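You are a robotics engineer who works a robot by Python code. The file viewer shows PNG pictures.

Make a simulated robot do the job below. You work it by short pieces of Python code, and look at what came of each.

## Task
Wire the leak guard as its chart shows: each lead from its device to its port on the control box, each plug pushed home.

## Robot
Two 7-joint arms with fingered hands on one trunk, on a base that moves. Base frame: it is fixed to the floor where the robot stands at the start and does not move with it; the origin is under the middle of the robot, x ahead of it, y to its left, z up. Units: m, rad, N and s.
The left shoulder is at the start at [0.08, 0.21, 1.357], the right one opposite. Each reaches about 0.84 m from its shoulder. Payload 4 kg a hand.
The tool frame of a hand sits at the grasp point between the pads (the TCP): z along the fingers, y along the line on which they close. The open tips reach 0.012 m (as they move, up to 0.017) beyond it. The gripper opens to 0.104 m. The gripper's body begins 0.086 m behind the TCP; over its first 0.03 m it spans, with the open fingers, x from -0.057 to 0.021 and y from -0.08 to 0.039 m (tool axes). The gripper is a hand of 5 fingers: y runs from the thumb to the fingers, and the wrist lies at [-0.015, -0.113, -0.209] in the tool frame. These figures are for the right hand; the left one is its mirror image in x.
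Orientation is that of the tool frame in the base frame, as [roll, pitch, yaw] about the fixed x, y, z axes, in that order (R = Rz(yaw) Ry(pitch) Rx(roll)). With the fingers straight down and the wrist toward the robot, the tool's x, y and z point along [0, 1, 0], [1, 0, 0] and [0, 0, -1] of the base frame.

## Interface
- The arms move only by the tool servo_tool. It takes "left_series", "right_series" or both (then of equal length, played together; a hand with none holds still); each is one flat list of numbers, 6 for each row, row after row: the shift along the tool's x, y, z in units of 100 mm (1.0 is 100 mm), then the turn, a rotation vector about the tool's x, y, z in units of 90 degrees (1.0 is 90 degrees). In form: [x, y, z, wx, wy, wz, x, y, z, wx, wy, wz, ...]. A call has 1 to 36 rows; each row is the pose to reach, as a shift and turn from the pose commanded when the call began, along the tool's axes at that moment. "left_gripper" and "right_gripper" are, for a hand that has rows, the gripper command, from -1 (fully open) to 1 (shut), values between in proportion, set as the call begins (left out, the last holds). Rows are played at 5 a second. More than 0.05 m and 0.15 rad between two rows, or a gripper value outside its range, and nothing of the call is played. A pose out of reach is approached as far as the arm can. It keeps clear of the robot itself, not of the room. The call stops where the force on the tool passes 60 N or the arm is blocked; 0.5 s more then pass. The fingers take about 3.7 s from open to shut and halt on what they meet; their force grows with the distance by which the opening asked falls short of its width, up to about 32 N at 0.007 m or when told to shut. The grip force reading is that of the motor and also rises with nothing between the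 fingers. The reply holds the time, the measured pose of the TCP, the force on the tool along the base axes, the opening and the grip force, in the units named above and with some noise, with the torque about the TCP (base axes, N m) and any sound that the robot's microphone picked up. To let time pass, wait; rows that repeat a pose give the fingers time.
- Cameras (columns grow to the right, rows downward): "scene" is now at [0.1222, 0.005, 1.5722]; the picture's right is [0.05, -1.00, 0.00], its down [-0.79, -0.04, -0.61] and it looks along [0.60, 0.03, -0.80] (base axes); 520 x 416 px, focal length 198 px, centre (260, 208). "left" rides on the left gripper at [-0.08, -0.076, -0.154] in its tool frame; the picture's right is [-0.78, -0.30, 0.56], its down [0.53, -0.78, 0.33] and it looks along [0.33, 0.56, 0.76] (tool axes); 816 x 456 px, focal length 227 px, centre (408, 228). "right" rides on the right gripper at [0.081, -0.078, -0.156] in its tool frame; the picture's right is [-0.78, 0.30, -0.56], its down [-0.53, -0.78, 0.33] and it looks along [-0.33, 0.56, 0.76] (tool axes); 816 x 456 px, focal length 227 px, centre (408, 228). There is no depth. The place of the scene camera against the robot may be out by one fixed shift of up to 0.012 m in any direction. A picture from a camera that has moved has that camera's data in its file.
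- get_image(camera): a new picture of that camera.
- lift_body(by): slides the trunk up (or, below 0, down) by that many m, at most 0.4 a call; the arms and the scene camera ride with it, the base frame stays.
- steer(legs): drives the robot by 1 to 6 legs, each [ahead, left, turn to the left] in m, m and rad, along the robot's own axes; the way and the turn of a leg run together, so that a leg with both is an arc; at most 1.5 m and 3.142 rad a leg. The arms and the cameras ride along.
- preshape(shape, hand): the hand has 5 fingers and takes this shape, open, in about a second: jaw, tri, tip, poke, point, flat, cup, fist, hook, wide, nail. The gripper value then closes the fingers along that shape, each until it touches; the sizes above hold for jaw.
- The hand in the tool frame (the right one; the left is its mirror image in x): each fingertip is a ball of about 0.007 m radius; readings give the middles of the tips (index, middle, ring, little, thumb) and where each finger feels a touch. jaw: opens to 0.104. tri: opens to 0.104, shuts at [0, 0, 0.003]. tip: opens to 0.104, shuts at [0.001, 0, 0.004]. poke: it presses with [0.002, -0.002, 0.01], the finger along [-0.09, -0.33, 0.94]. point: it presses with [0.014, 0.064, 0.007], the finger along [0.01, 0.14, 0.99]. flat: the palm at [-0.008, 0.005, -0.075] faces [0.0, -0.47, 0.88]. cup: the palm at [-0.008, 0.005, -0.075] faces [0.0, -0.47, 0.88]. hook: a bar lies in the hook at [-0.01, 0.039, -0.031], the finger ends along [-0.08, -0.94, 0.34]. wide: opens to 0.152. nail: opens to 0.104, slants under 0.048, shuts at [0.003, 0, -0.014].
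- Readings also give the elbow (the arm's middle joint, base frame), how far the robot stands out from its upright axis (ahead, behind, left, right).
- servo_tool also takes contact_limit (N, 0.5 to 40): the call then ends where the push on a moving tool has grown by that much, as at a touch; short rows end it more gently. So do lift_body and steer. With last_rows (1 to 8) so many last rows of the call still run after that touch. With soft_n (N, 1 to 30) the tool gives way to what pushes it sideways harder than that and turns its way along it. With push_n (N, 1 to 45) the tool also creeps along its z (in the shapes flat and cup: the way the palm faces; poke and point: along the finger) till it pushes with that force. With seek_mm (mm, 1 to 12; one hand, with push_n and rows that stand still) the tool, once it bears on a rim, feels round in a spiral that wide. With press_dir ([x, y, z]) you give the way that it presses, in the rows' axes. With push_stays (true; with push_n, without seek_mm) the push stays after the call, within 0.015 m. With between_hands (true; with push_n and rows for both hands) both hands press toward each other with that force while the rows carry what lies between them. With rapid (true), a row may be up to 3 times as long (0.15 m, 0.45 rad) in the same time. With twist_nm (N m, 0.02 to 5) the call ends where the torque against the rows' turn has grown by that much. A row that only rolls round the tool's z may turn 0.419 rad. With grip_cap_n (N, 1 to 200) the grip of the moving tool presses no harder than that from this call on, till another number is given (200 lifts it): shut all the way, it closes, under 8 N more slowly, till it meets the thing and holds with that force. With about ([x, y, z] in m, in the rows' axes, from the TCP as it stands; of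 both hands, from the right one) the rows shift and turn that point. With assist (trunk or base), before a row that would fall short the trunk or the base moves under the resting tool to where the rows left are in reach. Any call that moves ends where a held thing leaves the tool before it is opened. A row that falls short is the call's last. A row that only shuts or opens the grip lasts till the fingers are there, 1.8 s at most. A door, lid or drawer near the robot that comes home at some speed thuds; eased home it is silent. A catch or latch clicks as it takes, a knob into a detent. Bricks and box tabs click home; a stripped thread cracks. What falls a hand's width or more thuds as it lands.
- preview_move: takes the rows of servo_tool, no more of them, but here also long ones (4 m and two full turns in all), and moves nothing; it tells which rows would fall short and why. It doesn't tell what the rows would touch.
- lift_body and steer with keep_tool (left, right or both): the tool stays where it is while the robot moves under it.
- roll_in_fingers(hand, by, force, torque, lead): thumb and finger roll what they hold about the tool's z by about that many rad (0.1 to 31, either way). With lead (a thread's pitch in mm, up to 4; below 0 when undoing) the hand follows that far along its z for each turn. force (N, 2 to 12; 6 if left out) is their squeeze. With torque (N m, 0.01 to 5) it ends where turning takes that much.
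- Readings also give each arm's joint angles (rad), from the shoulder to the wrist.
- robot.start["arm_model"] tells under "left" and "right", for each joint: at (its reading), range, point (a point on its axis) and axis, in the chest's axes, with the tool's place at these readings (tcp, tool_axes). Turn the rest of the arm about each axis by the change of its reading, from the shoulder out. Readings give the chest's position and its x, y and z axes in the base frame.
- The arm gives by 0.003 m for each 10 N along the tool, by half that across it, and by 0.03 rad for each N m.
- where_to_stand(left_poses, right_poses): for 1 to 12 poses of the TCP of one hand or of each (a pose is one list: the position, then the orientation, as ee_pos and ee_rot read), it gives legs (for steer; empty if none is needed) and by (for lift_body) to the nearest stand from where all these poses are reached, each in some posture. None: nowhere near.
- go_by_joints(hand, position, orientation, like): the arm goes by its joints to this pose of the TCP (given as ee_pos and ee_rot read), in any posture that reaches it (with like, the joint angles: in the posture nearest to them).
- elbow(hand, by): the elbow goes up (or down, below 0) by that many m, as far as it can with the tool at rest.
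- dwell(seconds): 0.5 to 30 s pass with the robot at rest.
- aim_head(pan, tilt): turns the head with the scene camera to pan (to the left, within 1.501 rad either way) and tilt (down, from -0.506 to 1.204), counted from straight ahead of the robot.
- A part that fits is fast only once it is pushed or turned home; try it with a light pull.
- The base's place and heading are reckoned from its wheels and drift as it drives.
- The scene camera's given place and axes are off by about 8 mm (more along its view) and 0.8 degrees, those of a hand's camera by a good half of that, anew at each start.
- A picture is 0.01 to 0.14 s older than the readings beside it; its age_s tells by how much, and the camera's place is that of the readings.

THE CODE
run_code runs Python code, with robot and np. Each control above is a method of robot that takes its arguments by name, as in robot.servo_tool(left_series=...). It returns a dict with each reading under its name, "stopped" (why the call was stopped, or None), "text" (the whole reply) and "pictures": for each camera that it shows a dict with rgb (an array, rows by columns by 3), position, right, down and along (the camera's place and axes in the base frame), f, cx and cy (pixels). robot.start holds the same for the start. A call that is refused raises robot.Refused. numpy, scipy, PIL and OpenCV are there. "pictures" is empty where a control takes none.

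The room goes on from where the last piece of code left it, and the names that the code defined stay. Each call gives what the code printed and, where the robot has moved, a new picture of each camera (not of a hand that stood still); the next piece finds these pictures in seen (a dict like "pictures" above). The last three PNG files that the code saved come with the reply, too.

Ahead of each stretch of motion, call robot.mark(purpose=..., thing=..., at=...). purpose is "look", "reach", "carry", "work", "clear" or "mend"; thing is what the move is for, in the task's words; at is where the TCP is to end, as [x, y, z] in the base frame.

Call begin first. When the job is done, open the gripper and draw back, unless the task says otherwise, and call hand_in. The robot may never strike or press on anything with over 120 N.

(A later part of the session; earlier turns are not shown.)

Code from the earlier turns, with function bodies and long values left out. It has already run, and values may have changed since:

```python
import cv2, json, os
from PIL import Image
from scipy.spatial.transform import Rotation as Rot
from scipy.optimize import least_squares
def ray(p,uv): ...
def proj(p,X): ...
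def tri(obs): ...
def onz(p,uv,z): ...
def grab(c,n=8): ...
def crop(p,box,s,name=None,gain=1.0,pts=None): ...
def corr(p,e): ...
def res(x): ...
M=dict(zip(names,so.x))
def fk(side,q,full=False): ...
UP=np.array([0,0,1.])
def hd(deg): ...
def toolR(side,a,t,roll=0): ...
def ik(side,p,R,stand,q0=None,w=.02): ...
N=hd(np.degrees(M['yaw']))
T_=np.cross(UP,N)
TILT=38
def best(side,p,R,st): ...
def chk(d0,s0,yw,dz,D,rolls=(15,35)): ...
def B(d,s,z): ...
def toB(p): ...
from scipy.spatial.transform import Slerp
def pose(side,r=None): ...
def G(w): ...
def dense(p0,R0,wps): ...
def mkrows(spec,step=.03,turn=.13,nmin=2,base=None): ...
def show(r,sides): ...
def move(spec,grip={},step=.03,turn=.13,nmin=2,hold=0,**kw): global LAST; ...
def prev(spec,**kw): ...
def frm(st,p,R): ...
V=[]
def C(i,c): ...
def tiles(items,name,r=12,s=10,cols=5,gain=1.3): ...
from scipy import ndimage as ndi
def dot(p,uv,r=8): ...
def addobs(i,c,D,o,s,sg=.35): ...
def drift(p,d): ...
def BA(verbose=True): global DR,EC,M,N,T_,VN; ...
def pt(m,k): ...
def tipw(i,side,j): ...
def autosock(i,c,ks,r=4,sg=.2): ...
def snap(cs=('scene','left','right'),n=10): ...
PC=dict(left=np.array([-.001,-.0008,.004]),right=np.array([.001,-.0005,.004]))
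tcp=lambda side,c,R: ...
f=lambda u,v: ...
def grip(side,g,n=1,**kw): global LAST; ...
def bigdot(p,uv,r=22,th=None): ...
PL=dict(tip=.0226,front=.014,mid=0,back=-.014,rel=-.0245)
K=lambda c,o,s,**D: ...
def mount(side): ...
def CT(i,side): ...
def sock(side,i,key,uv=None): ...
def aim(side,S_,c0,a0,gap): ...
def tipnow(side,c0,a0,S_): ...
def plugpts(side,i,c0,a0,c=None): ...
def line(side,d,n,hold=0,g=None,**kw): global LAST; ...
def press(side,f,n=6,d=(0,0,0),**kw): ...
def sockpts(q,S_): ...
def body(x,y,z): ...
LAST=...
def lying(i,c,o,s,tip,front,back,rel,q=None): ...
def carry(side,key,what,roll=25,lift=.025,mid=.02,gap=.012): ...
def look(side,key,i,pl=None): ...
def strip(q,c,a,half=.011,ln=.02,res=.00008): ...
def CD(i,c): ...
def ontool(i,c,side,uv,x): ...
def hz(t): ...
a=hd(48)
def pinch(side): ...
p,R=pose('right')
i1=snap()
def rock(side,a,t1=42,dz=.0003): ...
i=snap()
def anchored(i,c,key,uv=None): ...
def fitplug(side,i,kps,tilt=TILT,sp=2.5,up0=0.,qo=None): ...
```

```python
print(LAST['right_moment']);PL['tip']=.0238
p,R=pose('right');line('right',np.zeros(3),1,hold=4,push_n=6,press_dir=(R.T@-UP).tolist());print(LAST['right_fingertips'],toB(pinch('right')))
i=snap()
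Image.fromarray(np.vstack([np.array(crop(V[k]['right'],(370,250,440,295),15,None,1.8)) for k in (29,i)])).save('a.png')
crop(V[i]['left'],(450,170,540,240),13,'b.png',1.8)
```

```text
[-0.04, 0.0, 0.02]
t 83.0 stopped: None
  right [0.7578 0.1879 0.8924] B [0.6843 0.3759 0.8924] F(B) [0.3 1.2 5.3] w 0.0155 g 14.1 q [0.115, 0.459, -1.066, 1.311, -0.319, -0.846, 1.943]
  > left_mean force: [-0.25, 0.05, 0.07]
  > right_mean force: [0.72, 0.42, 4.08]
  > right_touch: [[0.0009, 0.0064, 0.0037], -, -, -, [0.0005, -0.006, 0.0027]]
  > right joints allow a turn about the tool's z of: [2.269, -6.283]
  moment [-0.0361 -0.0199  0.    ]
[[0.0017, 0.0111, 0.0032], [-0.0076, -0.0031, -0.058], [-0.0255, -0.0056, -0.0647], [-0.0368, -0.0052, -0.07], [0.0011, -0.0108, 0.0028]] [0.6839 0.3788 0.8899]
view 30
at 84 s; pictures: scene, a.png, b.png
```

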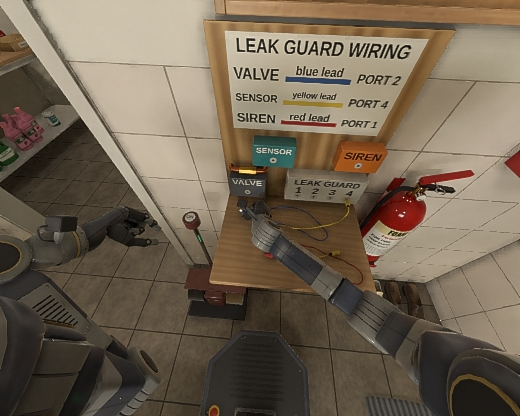

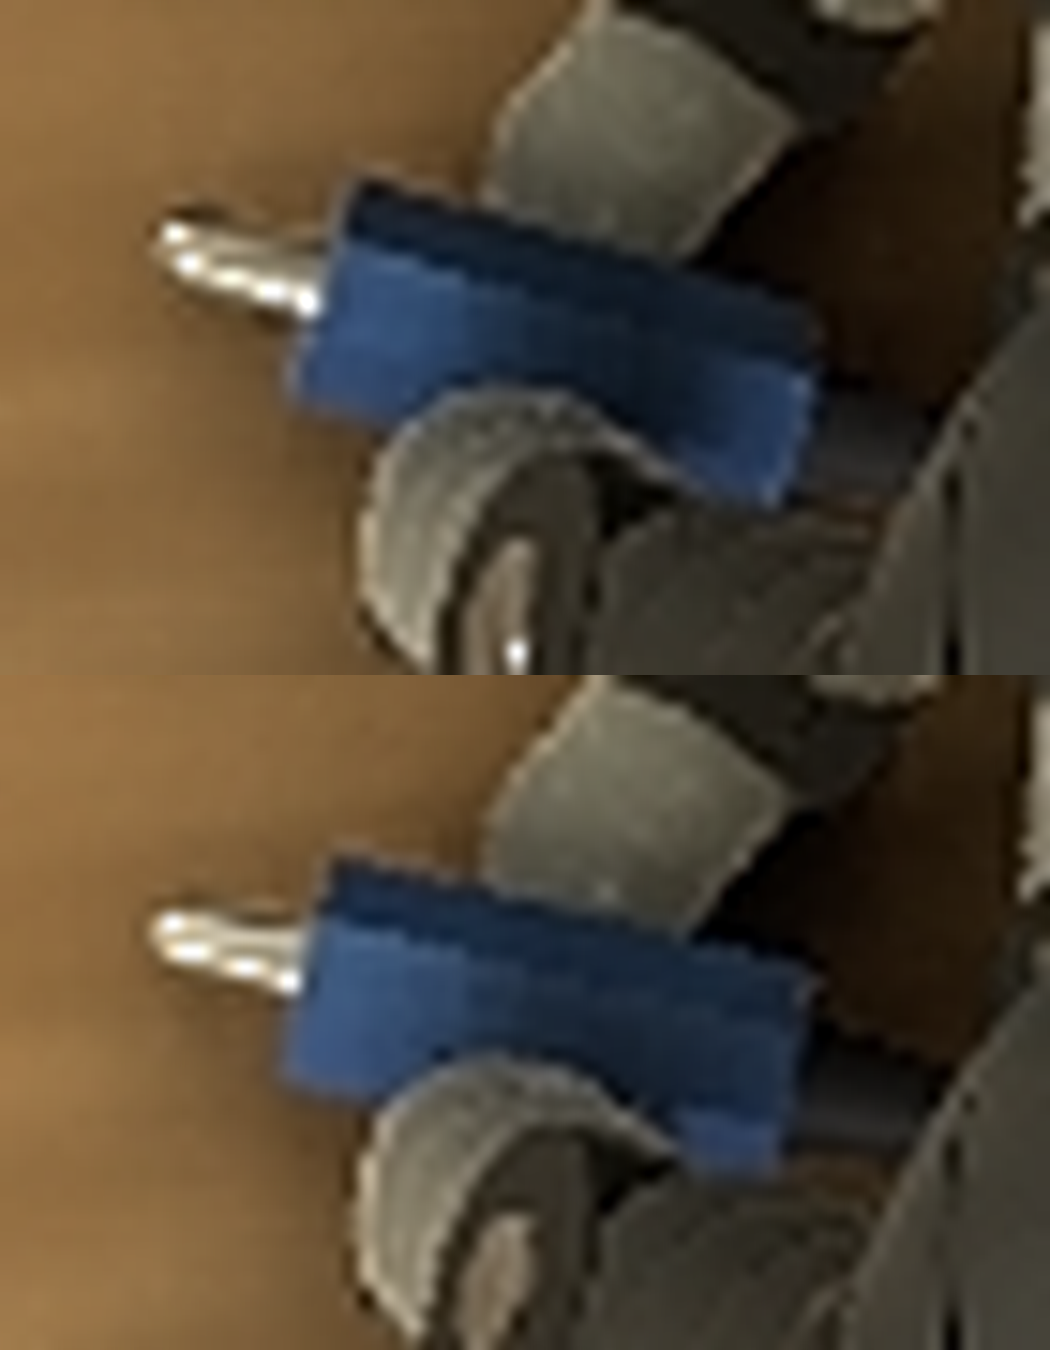

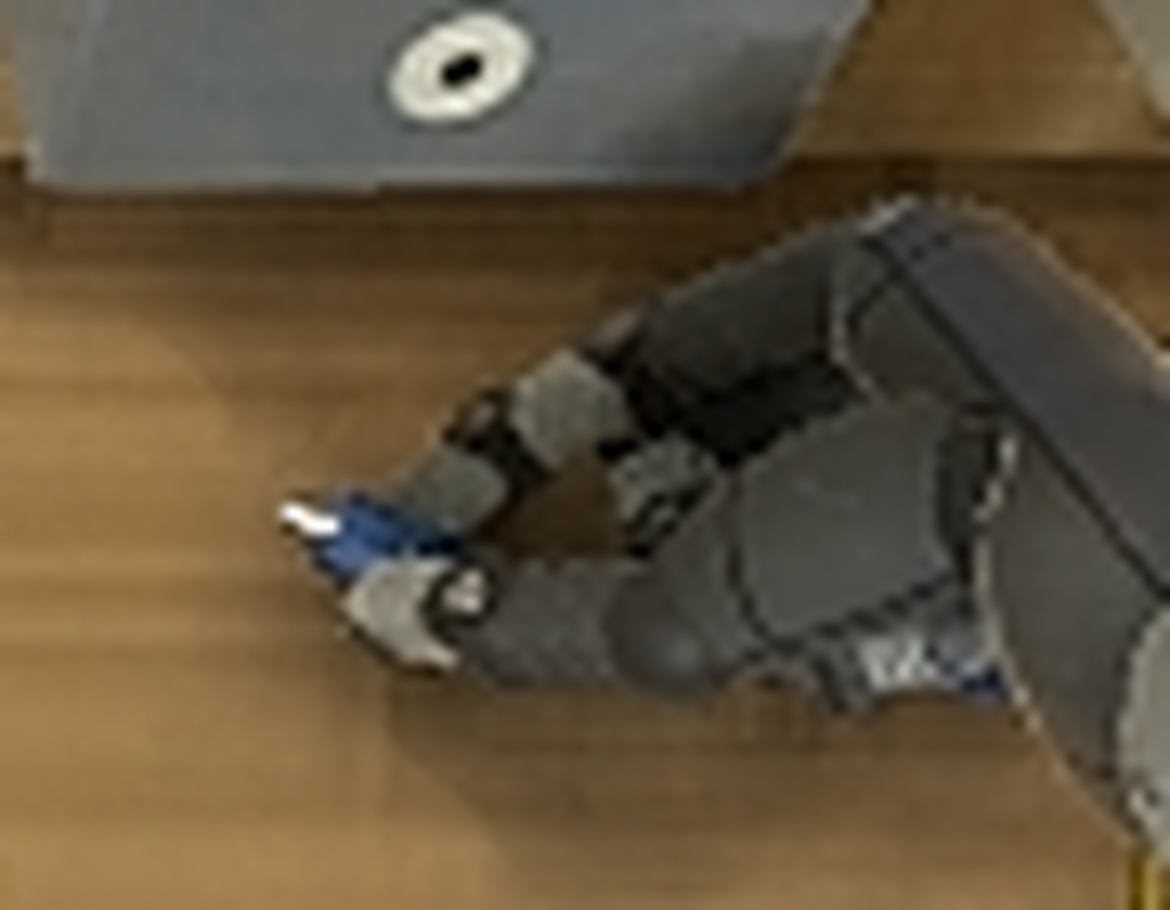

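```python
def kp3(q,c,a,k):
    if k in PL: return c+a*PL[k]
    X=c+a*PL['front' if k[0]=='f' else 'back'];v=X-q['position'];n=np.cross(a,v);n/=np.linalg.norm(n)
    if n@q['down']>0:n=-n
    return X+n*.0066*(1 if k[1]=='u' else -1)
def fitplug(side,i,kps,tilt=TILT,sp=2.5,up0=0.,qo=None,ontable=False,y0_=-3):
    p,R=pose(side,V[i]['r']);t=np.radians(tilt);sx=1 if side=='right' else -1
    a0=np.array([sx*np.cos(t),0,np.sin(t)]);u0=np.array([sx*np.sin(t),0,-np.cos(t)]);y0=np.array([0,1.,0])
    def mod(x):
        a=a0+np.tan(np.radians(x[3]))*y0+np.tan(np.radians(x[4]))*u0;return PC[side]+(x[0]*a0+x[1]*y0+x[2]*u0)/1000,a/np.linalg.norm(a)
    Q={c:CT(i,c) if c==side else (qo or C(i,c)) for c in {k[0] for k in kps}}
    def f(x):
        c0,a=mod(x);r=[(proj(Q[c],kp3(Q[c],p+R@c0,R@a,k))-uv)/(.35 if c==side else .5) for c,k,uv in kps]
        return np.concatenate(r+[[((p+R@(c0-a*.014))[2]-.888)/.001*ontable],(x-[0,1,up0,y0_,0])/[5,1.5,.9,4,sp]])
    s=least_squares(f,np.zeros(5));sd=np.sqrt(np.diag(np.linalg.inv(s.jac.T@s.jac)))
    print('plug along,side,up mm; yaw,pitch deg',np.round(s.x,1),'+-',np.round(sd,1),'rel tilt',round(tilt-s.x[4],1),'res',np.round(s.fun[:-5],1))
    c0,a=mod(s.x);print('  centre',toB(p+R@c0),'dir',toB(R@a));return c0,a
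c0,a0=fitplug('right',30,K('right',[370,205],15,tip=(148,925),fu=(330,856),fd=(280,1078),bu=(815,968),bd=(775,1180))+K('left',[450,170],13,tip=(277,510)),tilt=35,sp=6,up0=.7,qo=anchored(30,'left','valve'),ontable=True)
def goal(side,S_,c0,a0,roll,gap):
    R=toolR(side,N,np.degrees(np.arctan2(a0[2],abs(a0[0]))),roll*(1 if side=='right' else -1));v=np.cross(R@a0,N)
    Rn=Rot.from_rotvec(v).as_matrix()@R;return S_-N*gap-Rn@(c0+a0*PL['tip']),Rn
def camclear(side,p,R):
    mp,mR=mount(side);c=p+R@mp;A=R@mR
    X=np.array([c+A@[x,y,z] for x in(-.022,.022) for y in(-.022,.022) for z in(-.03,.002)]);b=np.array([toB(x) for x in X]);print('camera box',b.min(0),b.max(0))
def carry(side,key,what,pl,roll=25,lift=.02,mid=.015,gap=.010):
    pre,Ri=goal(side,pt(M,key),*pl,roll,gap);camclear(side,pre+N*(gap+.011),Ri)
    p,R=pose(side);Rm=Slerp([0,1],Rot.from_matrix([R,Ri]))
    spec={side:[(p+UP*lift,R),(p*.35+pre*.65+UP*mid-N*.005,Rm(.7).as_matrix()),(pre,Ri)]}
    r=prev(spec,turn=.12)
    if not r['text'].startswith('every row'): return None
    robot.mark(purpose='carry',thing=what,at=pre.tolist())
    move(spec,turn=.12);i=snap();print(LAST[side+'_fingertips']);look(side,key,i,pl);return i
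for ro in (15,20,25): camclear('right',*goal('right',pt(M,'valve'),c0,a0,ro,-.011))
if np.degrees(np.arctan2(a0[2],a0[0]))>29: i=carry('right','valve','blue lead to the valve',(c0,a0),roll=18)
```

```text
plug along,side,up mm; yaw,pitch deg [ 0.5  0.7  1.  -5.6  3. ] +- [0.2 0.3 0.6 1.2 2.5] rel tilt 32.0 res [-0.   0.9  1.6 -0.5  1.2  0.5 -0.7 -2.  -1.9  1.6  0.1 -1.2  0.1]
  centre [0.6847 0.3788 0.8909] dir [0.3534 0.9147 0.1959]
camera box [0.6919 0.3775 1.1285] [0.7459 0.4379 1.1739]
camera box [0.6919 0.3604 1.132 ] [0.7459 0.4192 1.1747]
camera box [0.6919 0.3433 1.1338] [0.7459 0.4002 1.1742]
camera box [0.6919 0.3672 1.1309] [0.7459 0.4267 1.1745]
19 rows: every row is in reach
right fingertips at the last pose, as now bent (base frame): [[0.774, 0.169, 0.942], [0.737, 0.182, 0.991], [0.721, 0.191, 0.99], [0.709, 0.196, 0.988], [0.781, 0.189, 0.949]]
t 89.3 stopped: None
  right [0.7753 0.1788 0.9461] B [0.7036 0.3715 0.9461] F(B) [-0.2 -0.1 -0.2] w 0.0139 g 14.0 q [-0.539, 0.963, -0.56, 0.745, -0.115, -1.723, 2.803]
  > right_touch: [[0.0009, 0.0073, 0.0041], -, -, -, [0.0016, -0.0068, 0.0034]]
  > right joints allow a turn about the tool's z of: [0.349, -6.283]
  err right [-0.3 -0.5 -2.9] [-0.13 -0.1  -0.18]
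view 31
[[0.0006, 0.0111, 0.0032], [-0.0081, -0.0015, -0.059], [-0.0255, -0.0056, -0.0647], [-0.0368, -0.0052, -0.07], [0.0006, -0.0124, 0.0019]]
other box (450, 150, 520, 220)
at 89 s; pictures: scene, right, a.png, b.png
```

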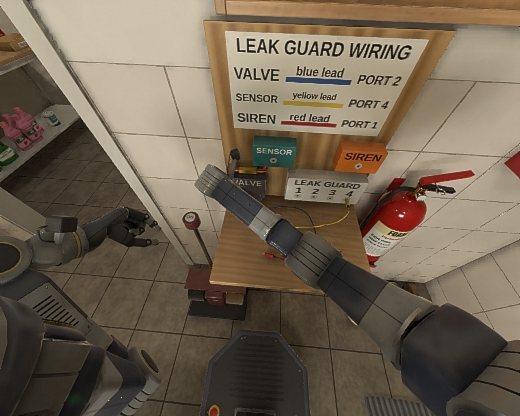

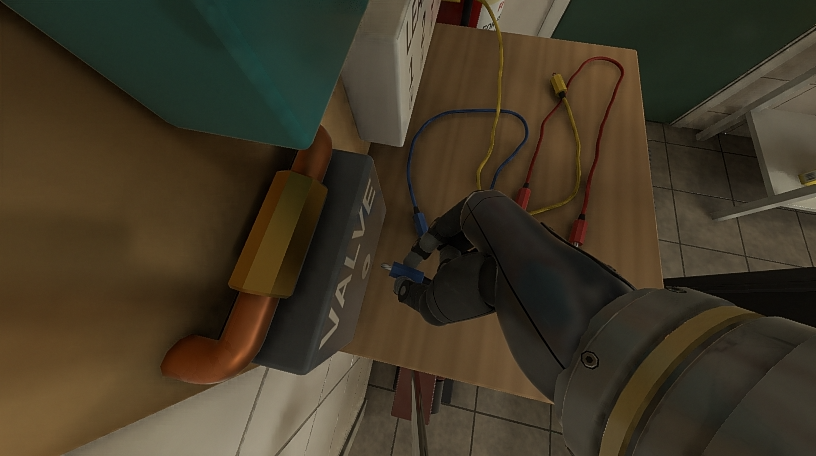

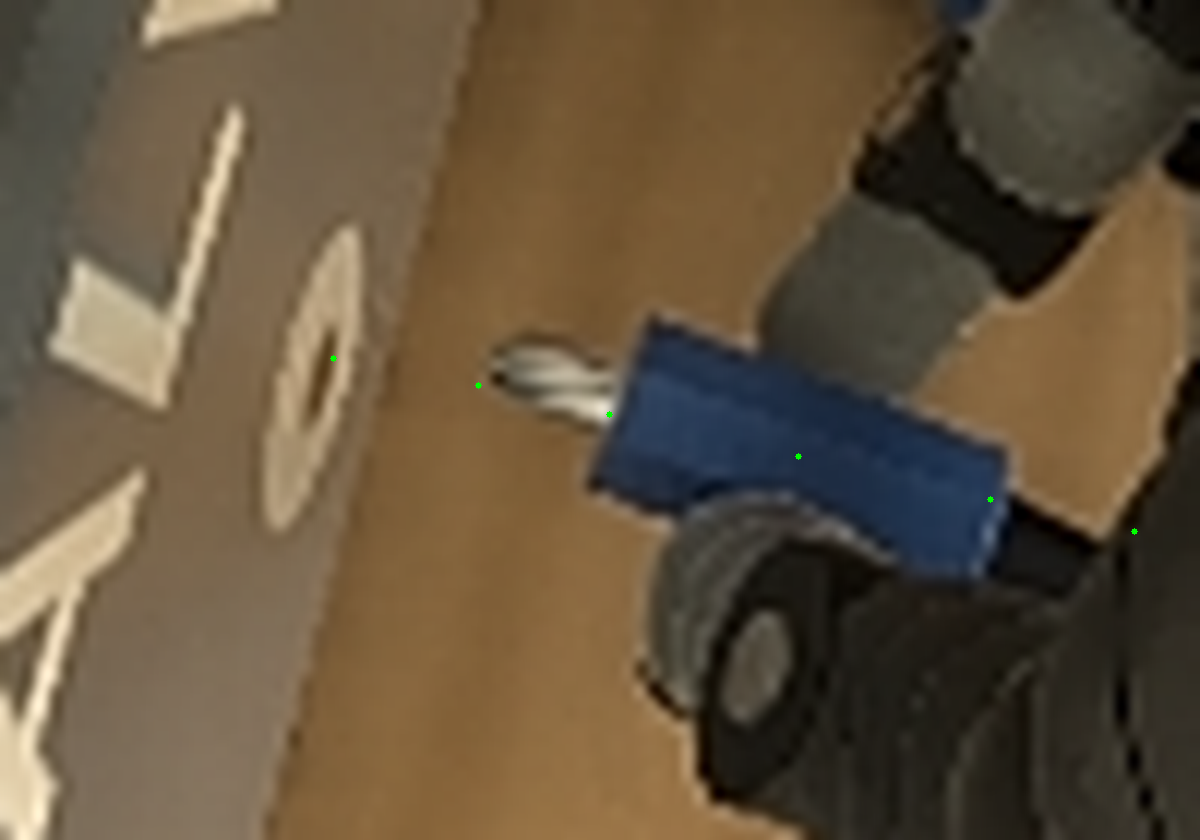

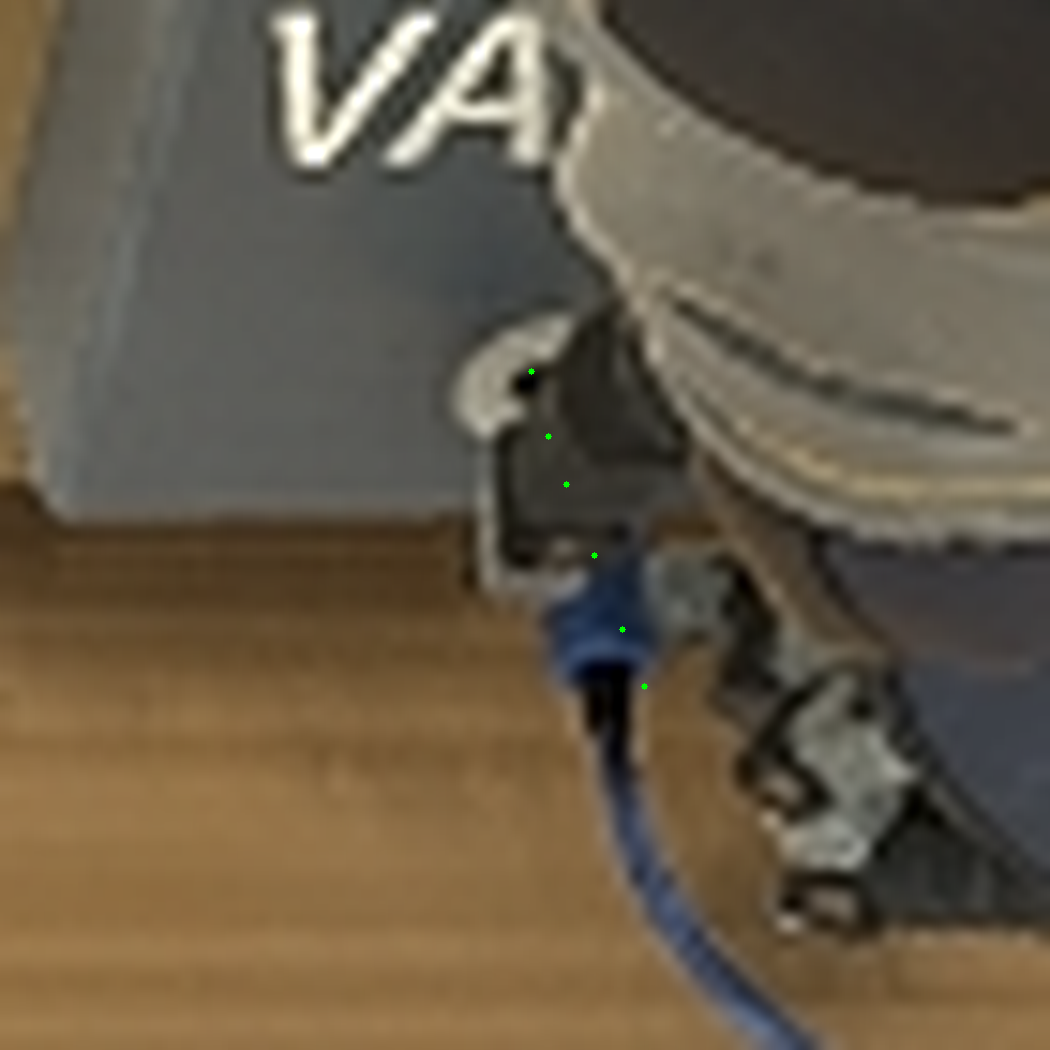

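```python
PL['tip']=.0235
kp=K('right',[340,235],12,tip=(487,363),fu=(652,315),fd=(587,487),bu=(1012,450),back=(992,522))+K('left',[450,150],15,back=(601,660),rel=(613,748))
c0,a0=fitplug('right',31,kp,tilt=30,sp=8,up0=.7,qo=anchored(31,'left','valve',np.array([531,381])/15+[450,150]),y0_=-5)
SV=sock('right',31,'valve',np.array([316,380])/12+[340,235]);tipnow('right',c0,a0,SV)
tg=aim('right',SV,c0,a0,-.011);camclear('right',*tg);prev(dict(right=[tg]))
```

```text
plug along,side,up mm; yaw,pitch deg [ 0.   0.6 -0.1 -4.1 10.3] +- [0.2 0.4 0.8 1.3 2.7] rel tilt 19.7 res [ 1.9 -0.6 -0.2  0.1  0.7  1.4  0.  -2.4 -1.8  1.4 -0.2 -0.1 -0.6 -2.9  0. ]
  centre [0.7056 0.3734 0.9435] dir [ 0.9761 -0.0917  0.1969]
socket seen [366.3333 266.6667] [0.7408 0.3752 0.9473] model [0.7401 0.3734 0.9473]
tip - socket (d,s,z) mm [-12.3  -4.    0.8] dir [ 0.9761 -0.0917  0.1969]
camera box [0.7291 0.3684 1.1268] [0.7883 0.4307 1.176 ]
2 rows: every row is in reach
right fingertips at the last pose, as now bent (base frame): [[0.797, 0.165, 0.945], [0.769, 0.17, 1.002], [0.753, 0.179, 1.004], [0.74, 0.183, 1.005], [0.803, 0.186, 0.953]]
at 89 s; pictures: scene
```

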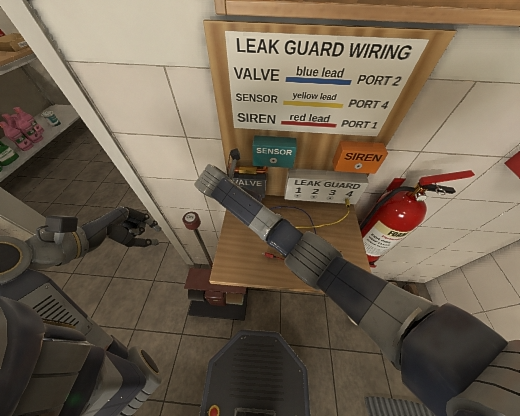

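```python
def retilt(side,a0,t):
    sx=1 if side=='right' else -1;k=np.hypot(a0[0],a0[2]);return np.array([sx*k*np.cos(np.radians(t)),a0[1],k*np.sin(np.radians(t))])
a1=retilt('right',a0,27);pf,Rf=goal('right',SV,c0,a1,18,-.0105);camclear('right',pf,Rf)
p1=SV-Rf@(c0+a0*(PL['tip']+.003))
move(dict(right=[(p1,Rf)]),step=.006,turn=.05);i=snap();tipnow('right',c0,a0,SV);look('right','valve',i,(c0,a0))
```

```text
camera box [0.7067 0.3661 1.1312] [0.7613 0.4271 1.1766]
t 90.2 stopped: None
  right [0.7844 0.1788 0.948 ] B [0.7124 0.3739 0.948 ] F(B) [-0.9  0.2 -0.2] w 0.014 g 14.3 q [-0.532, 1.014, -0.534, 0.679, -0.065, -1.7, 2.697]
  > right_touch: [[-0.0002, 0.0075, 0.0032], -, -, -, [0.0, -0.0061, 0.003]]
  > right joints allow a turn about the tool's z of: [0.524, -6.283]
  err right [-0.5 -0.2  1.1] [-0.03  0.01  0.02]
view 32
tip - socket (d,s,z) mm [-3.4 -0.3  0.8] dir [ 0.9919 -0.0383  0.1212]
other box (450, 150, 520, 220)
at 91 s; pictures: scene, right, a.png, b.png
```

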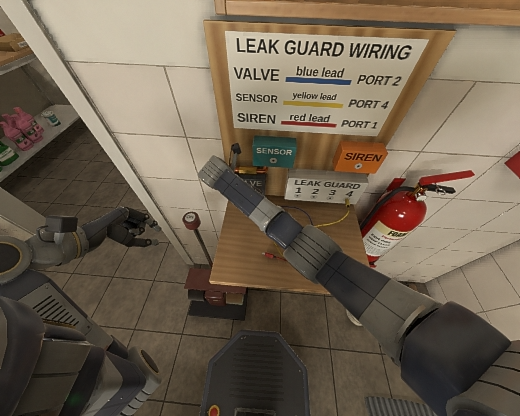

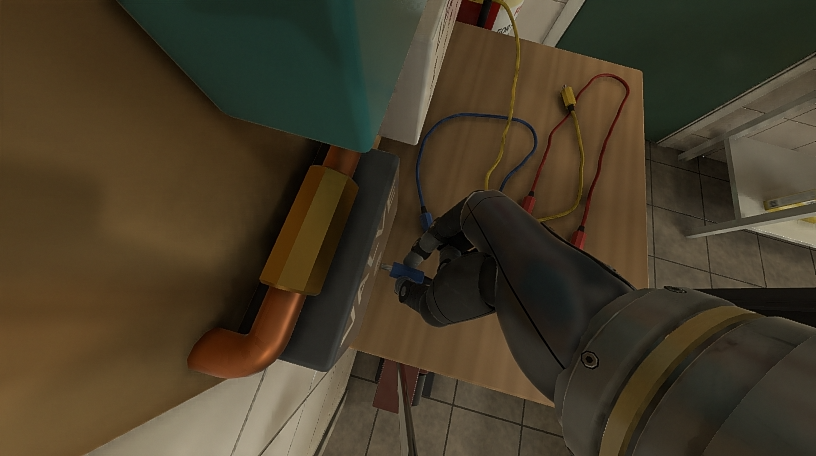

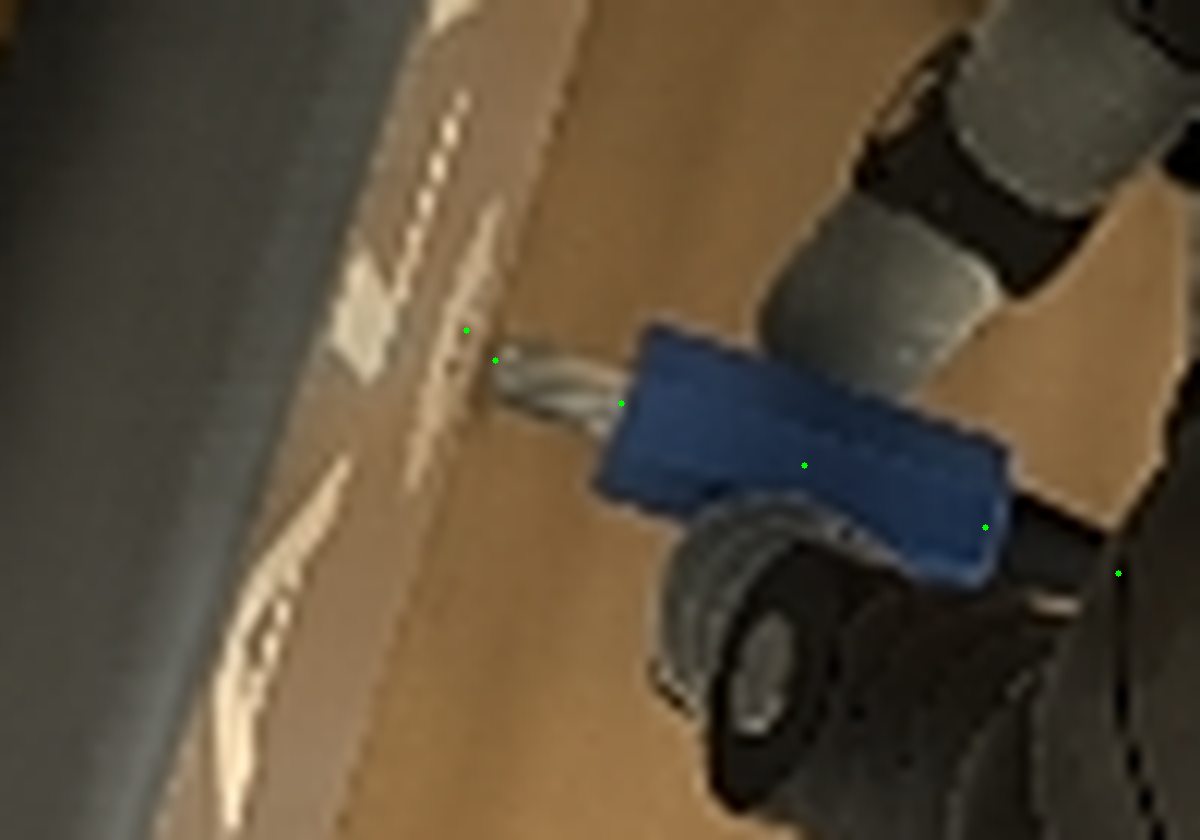

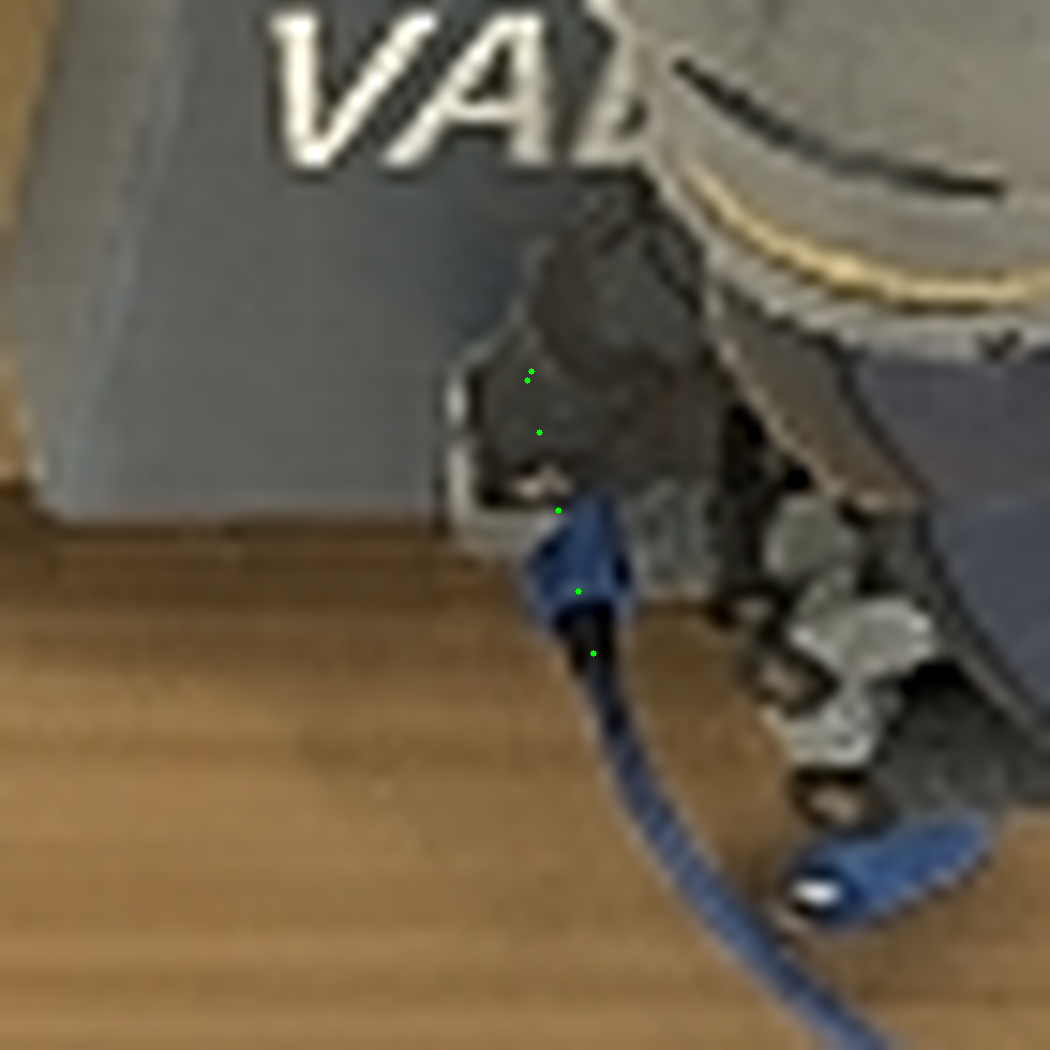

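```python
robot.mark(purpose='work',thing='blue lead plug into the valve',at=pf.tolist())
p,R=pose('right')
move(dict(right=[(p+B(.0065,-.0006,0),R),(p+B(.011,-.0012,.002),R)]),step=.002,contact_limit=4);i=snap();tipnow('right',c0,a0,SV);print(LAST['right_moment']);look('right','valve',i,(c0,a0))
```

```text
t 92.8 stopped: stopped in row 5 (right hand): the force on the tool changed by as much as was asked; the commanded pose now lies on the row's line, as far along as the tool got
  right [0.7884 0.1773 0.9466] B [0.7166 0.3734 0.9466] F(B) [-0.5  0.4  1. ] w 0.0145 g 13.4 q [-0.534, 1.026, -0.531, 0.651, -0.065, -1.681, 2.691]
  > right_touch: [[-0.0003, 0.007, 0.0032], -, -, -, [0.0001, -0.0066, 0.003]]
  > right joints allow a turn about the tool's z of: [0.524, -6.283]
  > stopped in row 5 (right hand): the force on the tool changed by as much as was asked; the commanded pose now lies on the row's line, as far along as the tool got
  err right [-6.3  2.5 -3.4] [-0.01 -0.13 -0.03]
view 33
tip - socket (d,s,z) mm [ 0.8 -0.7 -0.6] dir [ 0.9916 -0.0389  0.1233]
[-0.03, -0.03, 0.02]
other box (450, 150, 520, 220)
at 93 s; pictures: scene, right, a.png, b.png
```

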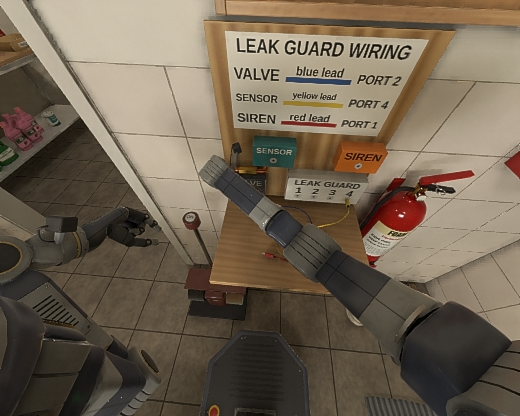

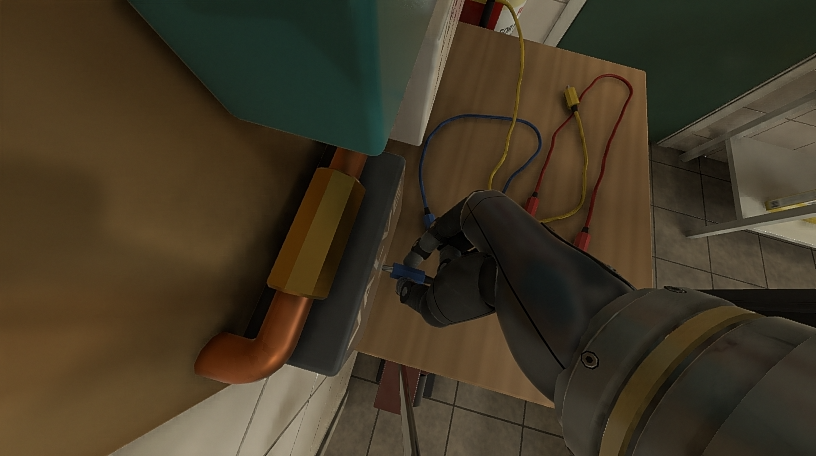

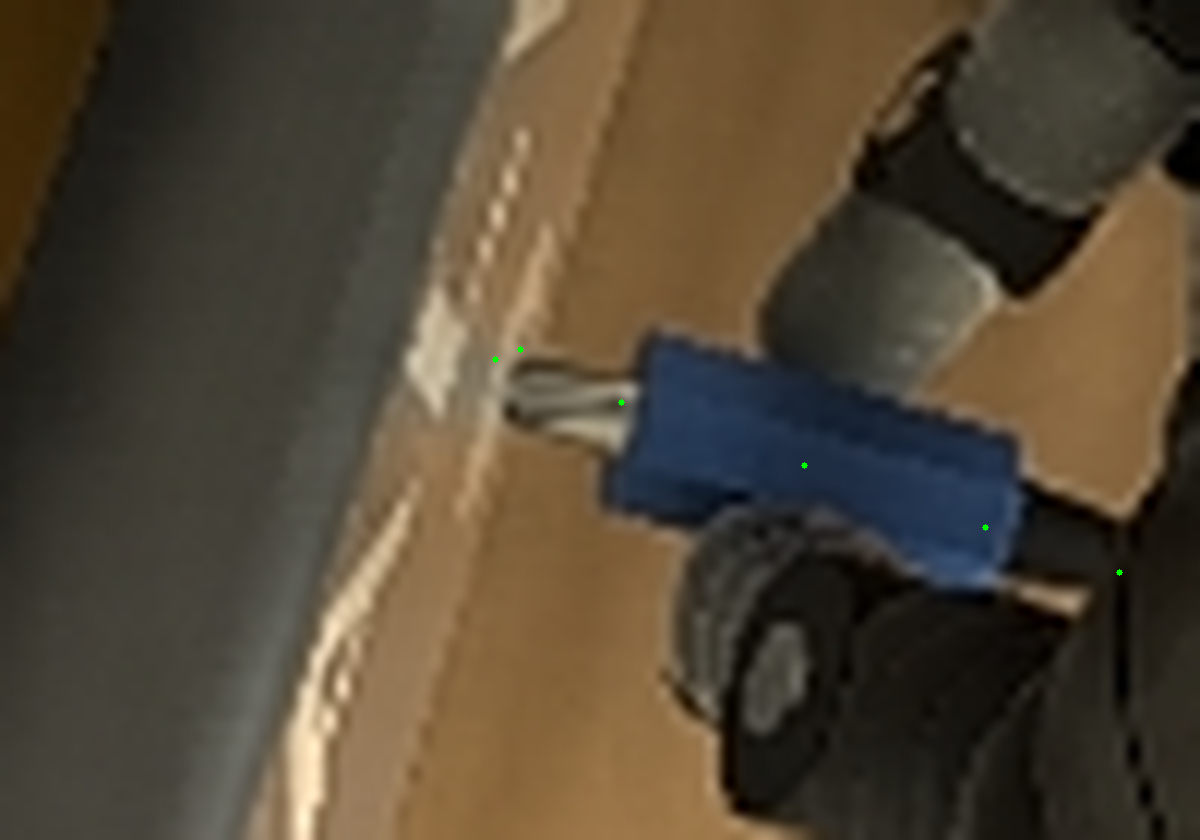

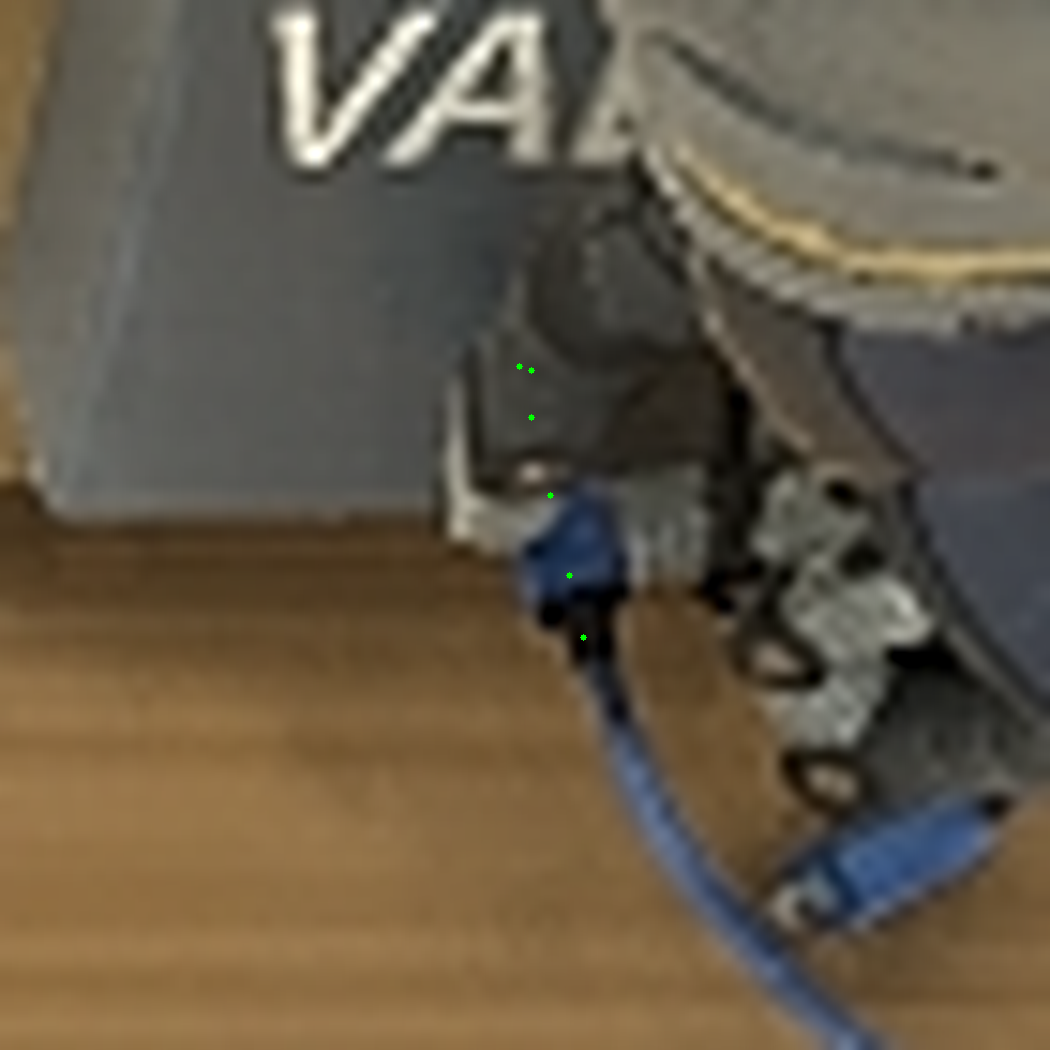

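```python
def wire(q,c,a,roll,R0=.007):
    v=c-q['position'];n=np.cross(a,v);n/=np.linalg.norm(n)
    if n@q['down']>0:n=-n
    w=-(v-a*(v@a));w/=np.linalg.norm(w);an=np.radians(roll+22.5+45*np.arange(8))
    ring=R0*(np.cos(an)[:,None]*w+np.sin(an)[:,None]*n)
    return c+a*.014+ring,c-a*.014+ring,n,w
def render(q,c,a,roll,box,ss=8):
    F,Bk,n,w=wire(q,c,a,roll);lab=np.zeros(((box[3]-box[1])*ss,(box[2]-box[0])*ss),np.uint8)
    def poly(X,l):
        uv=((proj(q,X)-box[:2])*ss-.5)*16;cv2.fillConvexPoly(lab,cv2.convexHull(np.round(uv).astype(np.int32)),int(l),8,4)
    an=np.linspace(0,2*np.pi,16);cr=np.cos(an)[:,None]*w+np.sin(an)[:,None]*n;o=q['position']
    pin=np.r_[c+a*.014+cr*.0026,c+a*.021+cr*.0026,c+a*.0238+cr*.001];rel=np.r_[c-a*.014+cr*.004,c-a*.0245+cr*.0026]
    fv=(o-c-a*.014)@a>0;bv=(o-c+a*.014)@a<0
    if not fv:poly(pin,11)
    if not bv:poly(rel,12)
    for k in range(8):
        j=(k+1)%8;m=(F[k]+F[j]+Bk[k]+Bk[j])/4
        if (m-c)@(o-m)>0: poly(np.array([F[k],F[j],Bk[j],Bk[k]]),k+1)
    if fv:poly(F,9);poly(pin,11)
    if bv:poly(Bk,10);poly(rel,12)
    return lab
def rfit(side,i,c0,a0,tilts,name=None):
    p,R=pose(side,V[i]['r']);q=CT(i,side);box=np.array((378,252,432,292) if side=='right' else (384,252,438,292));ss=8
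    I=np.asarray(q['rgb'],float)[box[1]:box[3],box[0]:box[2]];H,W=I.shape[:2]
    t=np.arctan2(a0[2],abs(a0[0]));sx=1 if side=='right' else -1;u0=np.array([sx*np.sin(t),0,-np.cos(t)]);y0=np.array([0,1.,0])
    vv=R.T@(p+R@c0-q['position']);vv-=a0*(vv@a0);vv/=np.linalg.norm(vv);nn=np.cross(a0,vv)
    def mod(x,dp):
        a=a0+np.radians(x[2])*nn-np.tan(np.radians(dp))*vv;return c0+(a0*x[0]+nn*x[1]+vv*x[4])/1000,a/np.linalg.norm(a)
    l0=render(q,p+R@c0,R@a0,0,box,1);body=(l0>0)&(l0<11);sat=(I.max(2)-I.min(2))/(I.max(2)+8)
    grey=ndi.binary_dilation(ndi.binary_opening((sat<.3)&~ndi.binary_dilation(l0>10,iterations=2),np.ones((3,3))),iterations=1)
    yy,xx=np.mgrid[:H,:W];A_,B_=proj(q,p+R@(c0+a0*.014))-box[:2],proj(q,p+R@(c0-a0*.014))-box[:2];d=(A_-B_);l=((xx+.5-B_[0])*d[0]+(yy+.5-B_[1])*d[1])/(d@d)
    near=ndi.binary_dilation(body,iterations=4)&~grey&~ndi.binary_dilation(l0==11,iterations=1);wins=[near&(l>.8),near&(l<.2)]
    def res(x,dp,out=False):
        c,a=mod(x,dp);lab=render(q,p+R@c,R@a,x[3],box,ss)
        A=np.stack([cv2.resize(cv2.GaussianBlur((lab==k).astype(np.float32),(0,0),2.5),(W,H),interpolation=cv2.INTER_AREA) for k in np.unique(lab)],-1);r=[];S=I*0
        for m in wins:
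            Am=A[m];co=np.linalg.solve(Am.T@Am+.02*np.eye(Am.shape[1]),Am.T@I[m]+.02*I[m&body].mean(0));r.append((Am@co-I[m]).ravel());S[m]=Am@co
        return S if out else np.concatenate(r)
    out=[];x=np.zeros(5)
    for dp in tilts:
        for _ in range(7):
            r=res(x,dp);h=np.array([.2,.2,.6,3,1.5]);J=np.stack([(res(x+np.eye(5)[k]*h,dp)-res(x-np.eye(5)[k]*h,dp))/(2*h[k]) for k in range(5)],1)
            x=x-np.clip(np.linalg.lstsq(J,r,rcond=None)[0],-3*h,3*h)
        out.append((np.sqrt(np.mean(res(x,dp)**2)),dp,x.copy()))
    e,dp,x=min(out,key=lambda o:o[0]);S=res(x,dp,True);xx_=x.copy();xx_[4]=0;c,a=mod(xx_,dp)
    print(i,[(o[1],round(o[0],2)) for o in out],np.round(x,1),'rel tilt %.1f yaw %.1f'%(np.degrees(np.arctan2(a[2],abs(a[0]))),np.degrees(np.arcsin(a[1]))),'dir',toB(R@a))
    return c,a,np.hstack([cv2.resize(np.clip(z*2.2,0,255).astype(np.uint8),None,fx=10,fy=10,interpolation=cv2.INTER_NEAREST) for z in (I,S)])
ims=[];FT={}
for k in (17,30,31,32,33):
    cc,aa=(c0,a0) if k>30 else ((c0,retilt('right',a0,32)) if k==30 else (np.array([-.002,.0012,.004]),np.array([.788,0,.616])))
    FT[k]=rfit('right',k,cc,aa,[-16,-12,-9,-6,-3,0,3,6,9]);ims.append(FT[k][2])
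Image.fromarray(np.vstack(ims[:1]+ims[2:])).save('a.png')
```

```text
17 [(-16, np.float64(4.82)), (-12, np.float64(4.55)), (-9, np.float64(4.46)), (-6, np.float64(4.42)), (-3, np.float64(4.43)), (0, np.float64(4.44)), (3, np.float64(4.5)), (6, np.float64(4.61)), (9, np.float64(4.65))] [ 0.7  0.4  0.4  9.  -2.3] rel tilt 43.7 yaw 2.1 dir [ 0.0387  0.9943 -0.0996]
30 [(-16, np.float64(5.13)), (-12, np.float64(4.99)), (-9, np.float64(4.93)), (-6, np.float64(4.9)), (-3, np.float64(4.88)), (0, np.float64(4.92)), (3, np.float64(4.93)), (6, np.float64(4.96)), (9, np.float64(4.94))] [-0.3  0.4  0.   6.8 -4.6] rel tilt 34.8 yaw -2.9 dir [0.4008 0.9041 0.1484]
31 [(-16, np.float64(4.98)), (-12, np.float64(5.34)), (-9, np.float64(5.22)), (-6, np.float64(5.12)), (-3, np.float64(5.03)), (0, np.float64(5.0)), (3, np.float64(5.03)), (6, np.float64(5.15)), (9, np.float64(5.39))] [ 0.1  0.8 -1.9  4.6 -3.3] rel tilt 33.7 yaw 3.9 dir [ 0.9857 -0.1499 -0.0769]
32 [(-16, np.float64(5.36)), (-12, np.float64(5.91)), (-9, np.float64(5.88)), (-6, np.float64(5.81)), (-3, np.float64(5.8)), (0, np.float64(5.74)), (3, np.float64(5.76)), (6, np.float64(5.86)), (9, np.float64(6.09))] [-0.1  0.7 -0.1  4.3 -3.3] rel tilt 34.4 yaw 2.3 dir [ 0.9857 -0.0644 -0.1559]
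33 [(-16, np.float64(6.45)), (-12, np.float64(6.85)), (-9, np.float64(6.71)), (-6, np.float64(6.57)), (-3, np.float64(6.3)), (0, np.float64(6.09)), (3, np.float64(5.92)), (6, np.float64(5.85)), (9, np.float64(5.89))] [-1.   0.3  2.8 -0.5  2.9] rel tilt 15.2 yaw -8.9 dir [0.975  0.0192 0.2215]
at 93 s; pictures: a.png
```

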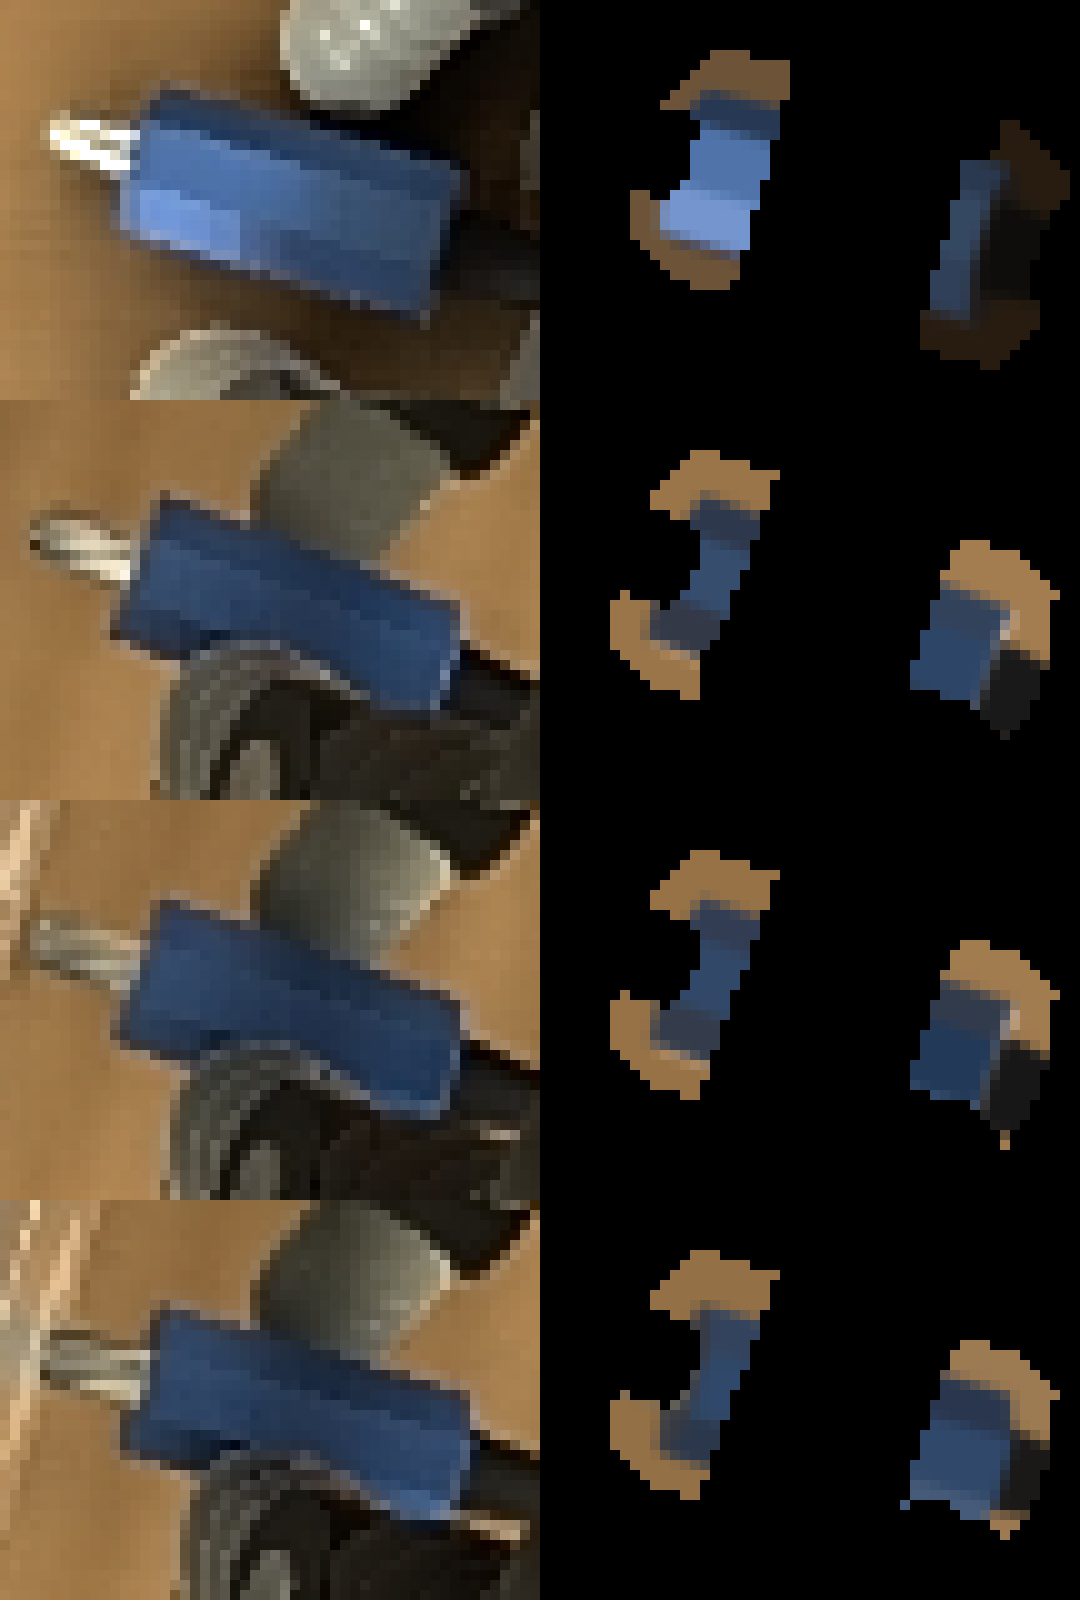

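```python
qo=anchored(33,'left','valve',np.array([531,381])/15+[450,150])
kp=K('right',[340,235],12,fu=(651,332),fd=(603,505),bu=(1018,440),back=(1003,520),front=(630,417))+K('left',[450,150],15,back=(580,590),rel=(594,668))
c2_,a2_=fitplug('right',33,kp,tilt=15,sp=8,up0=.5,qo=qo,y0_=-7);tipnow('right',c2_,a2_,SV)
p,R=pose('right');ims=[]
for k in (31,32,33):
    ims.append(np.array(crop(V[k]['left'],(475,165,503,210),15,None,2.5)))
Image.fromarray(np.hstack(ims)).save('a.png')
for pit in (0,7,14,21):
    a_=N*np.cos(np.radians(pit))+UP*np.sin(np.radians(pit))+T_*toB(R@a2_)[1];print(pit,[(proj(qo,p+R@c2_+a_*l)-[475-56,165])*15 for l in(-.014,-.0245)])
```

```text
plug along,side,up mm; yaw,pitch deg [-0.9  0.5 -0.1 -7.3 -4.3] +- [0.2 0.4 0.7 1.1 2.5] rel tilt 19.3 res [ 1.1 -0.9  0.1  1.   0.6 -1.4 -1.3  0.7 -0.1  0.3 -0.9  0.4 -0.3 -1.6  0. ]
  centre [0.7174 0.3756 0.9437] dir [0.9893 0.0134 0.1456]
tip - socket (d,s,z) mm [-0.2  0.7 -0.2] dir [0.9893 0.0134 0.1456]
0 [array([1043.8155,  357.8167]), array([1066.0131,  413.121 ])]
7 [array([1039.4577,  366.4687]), array([1058.1802,  428.1262])]
14 [array([1034.7809,  373.8569]), array([1049.8164,  440.8052])]
21 [array([1029.8603,  379.8799]), array([1041.063 ,  450.9984])]
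at 93 s; pictures: a.png
```

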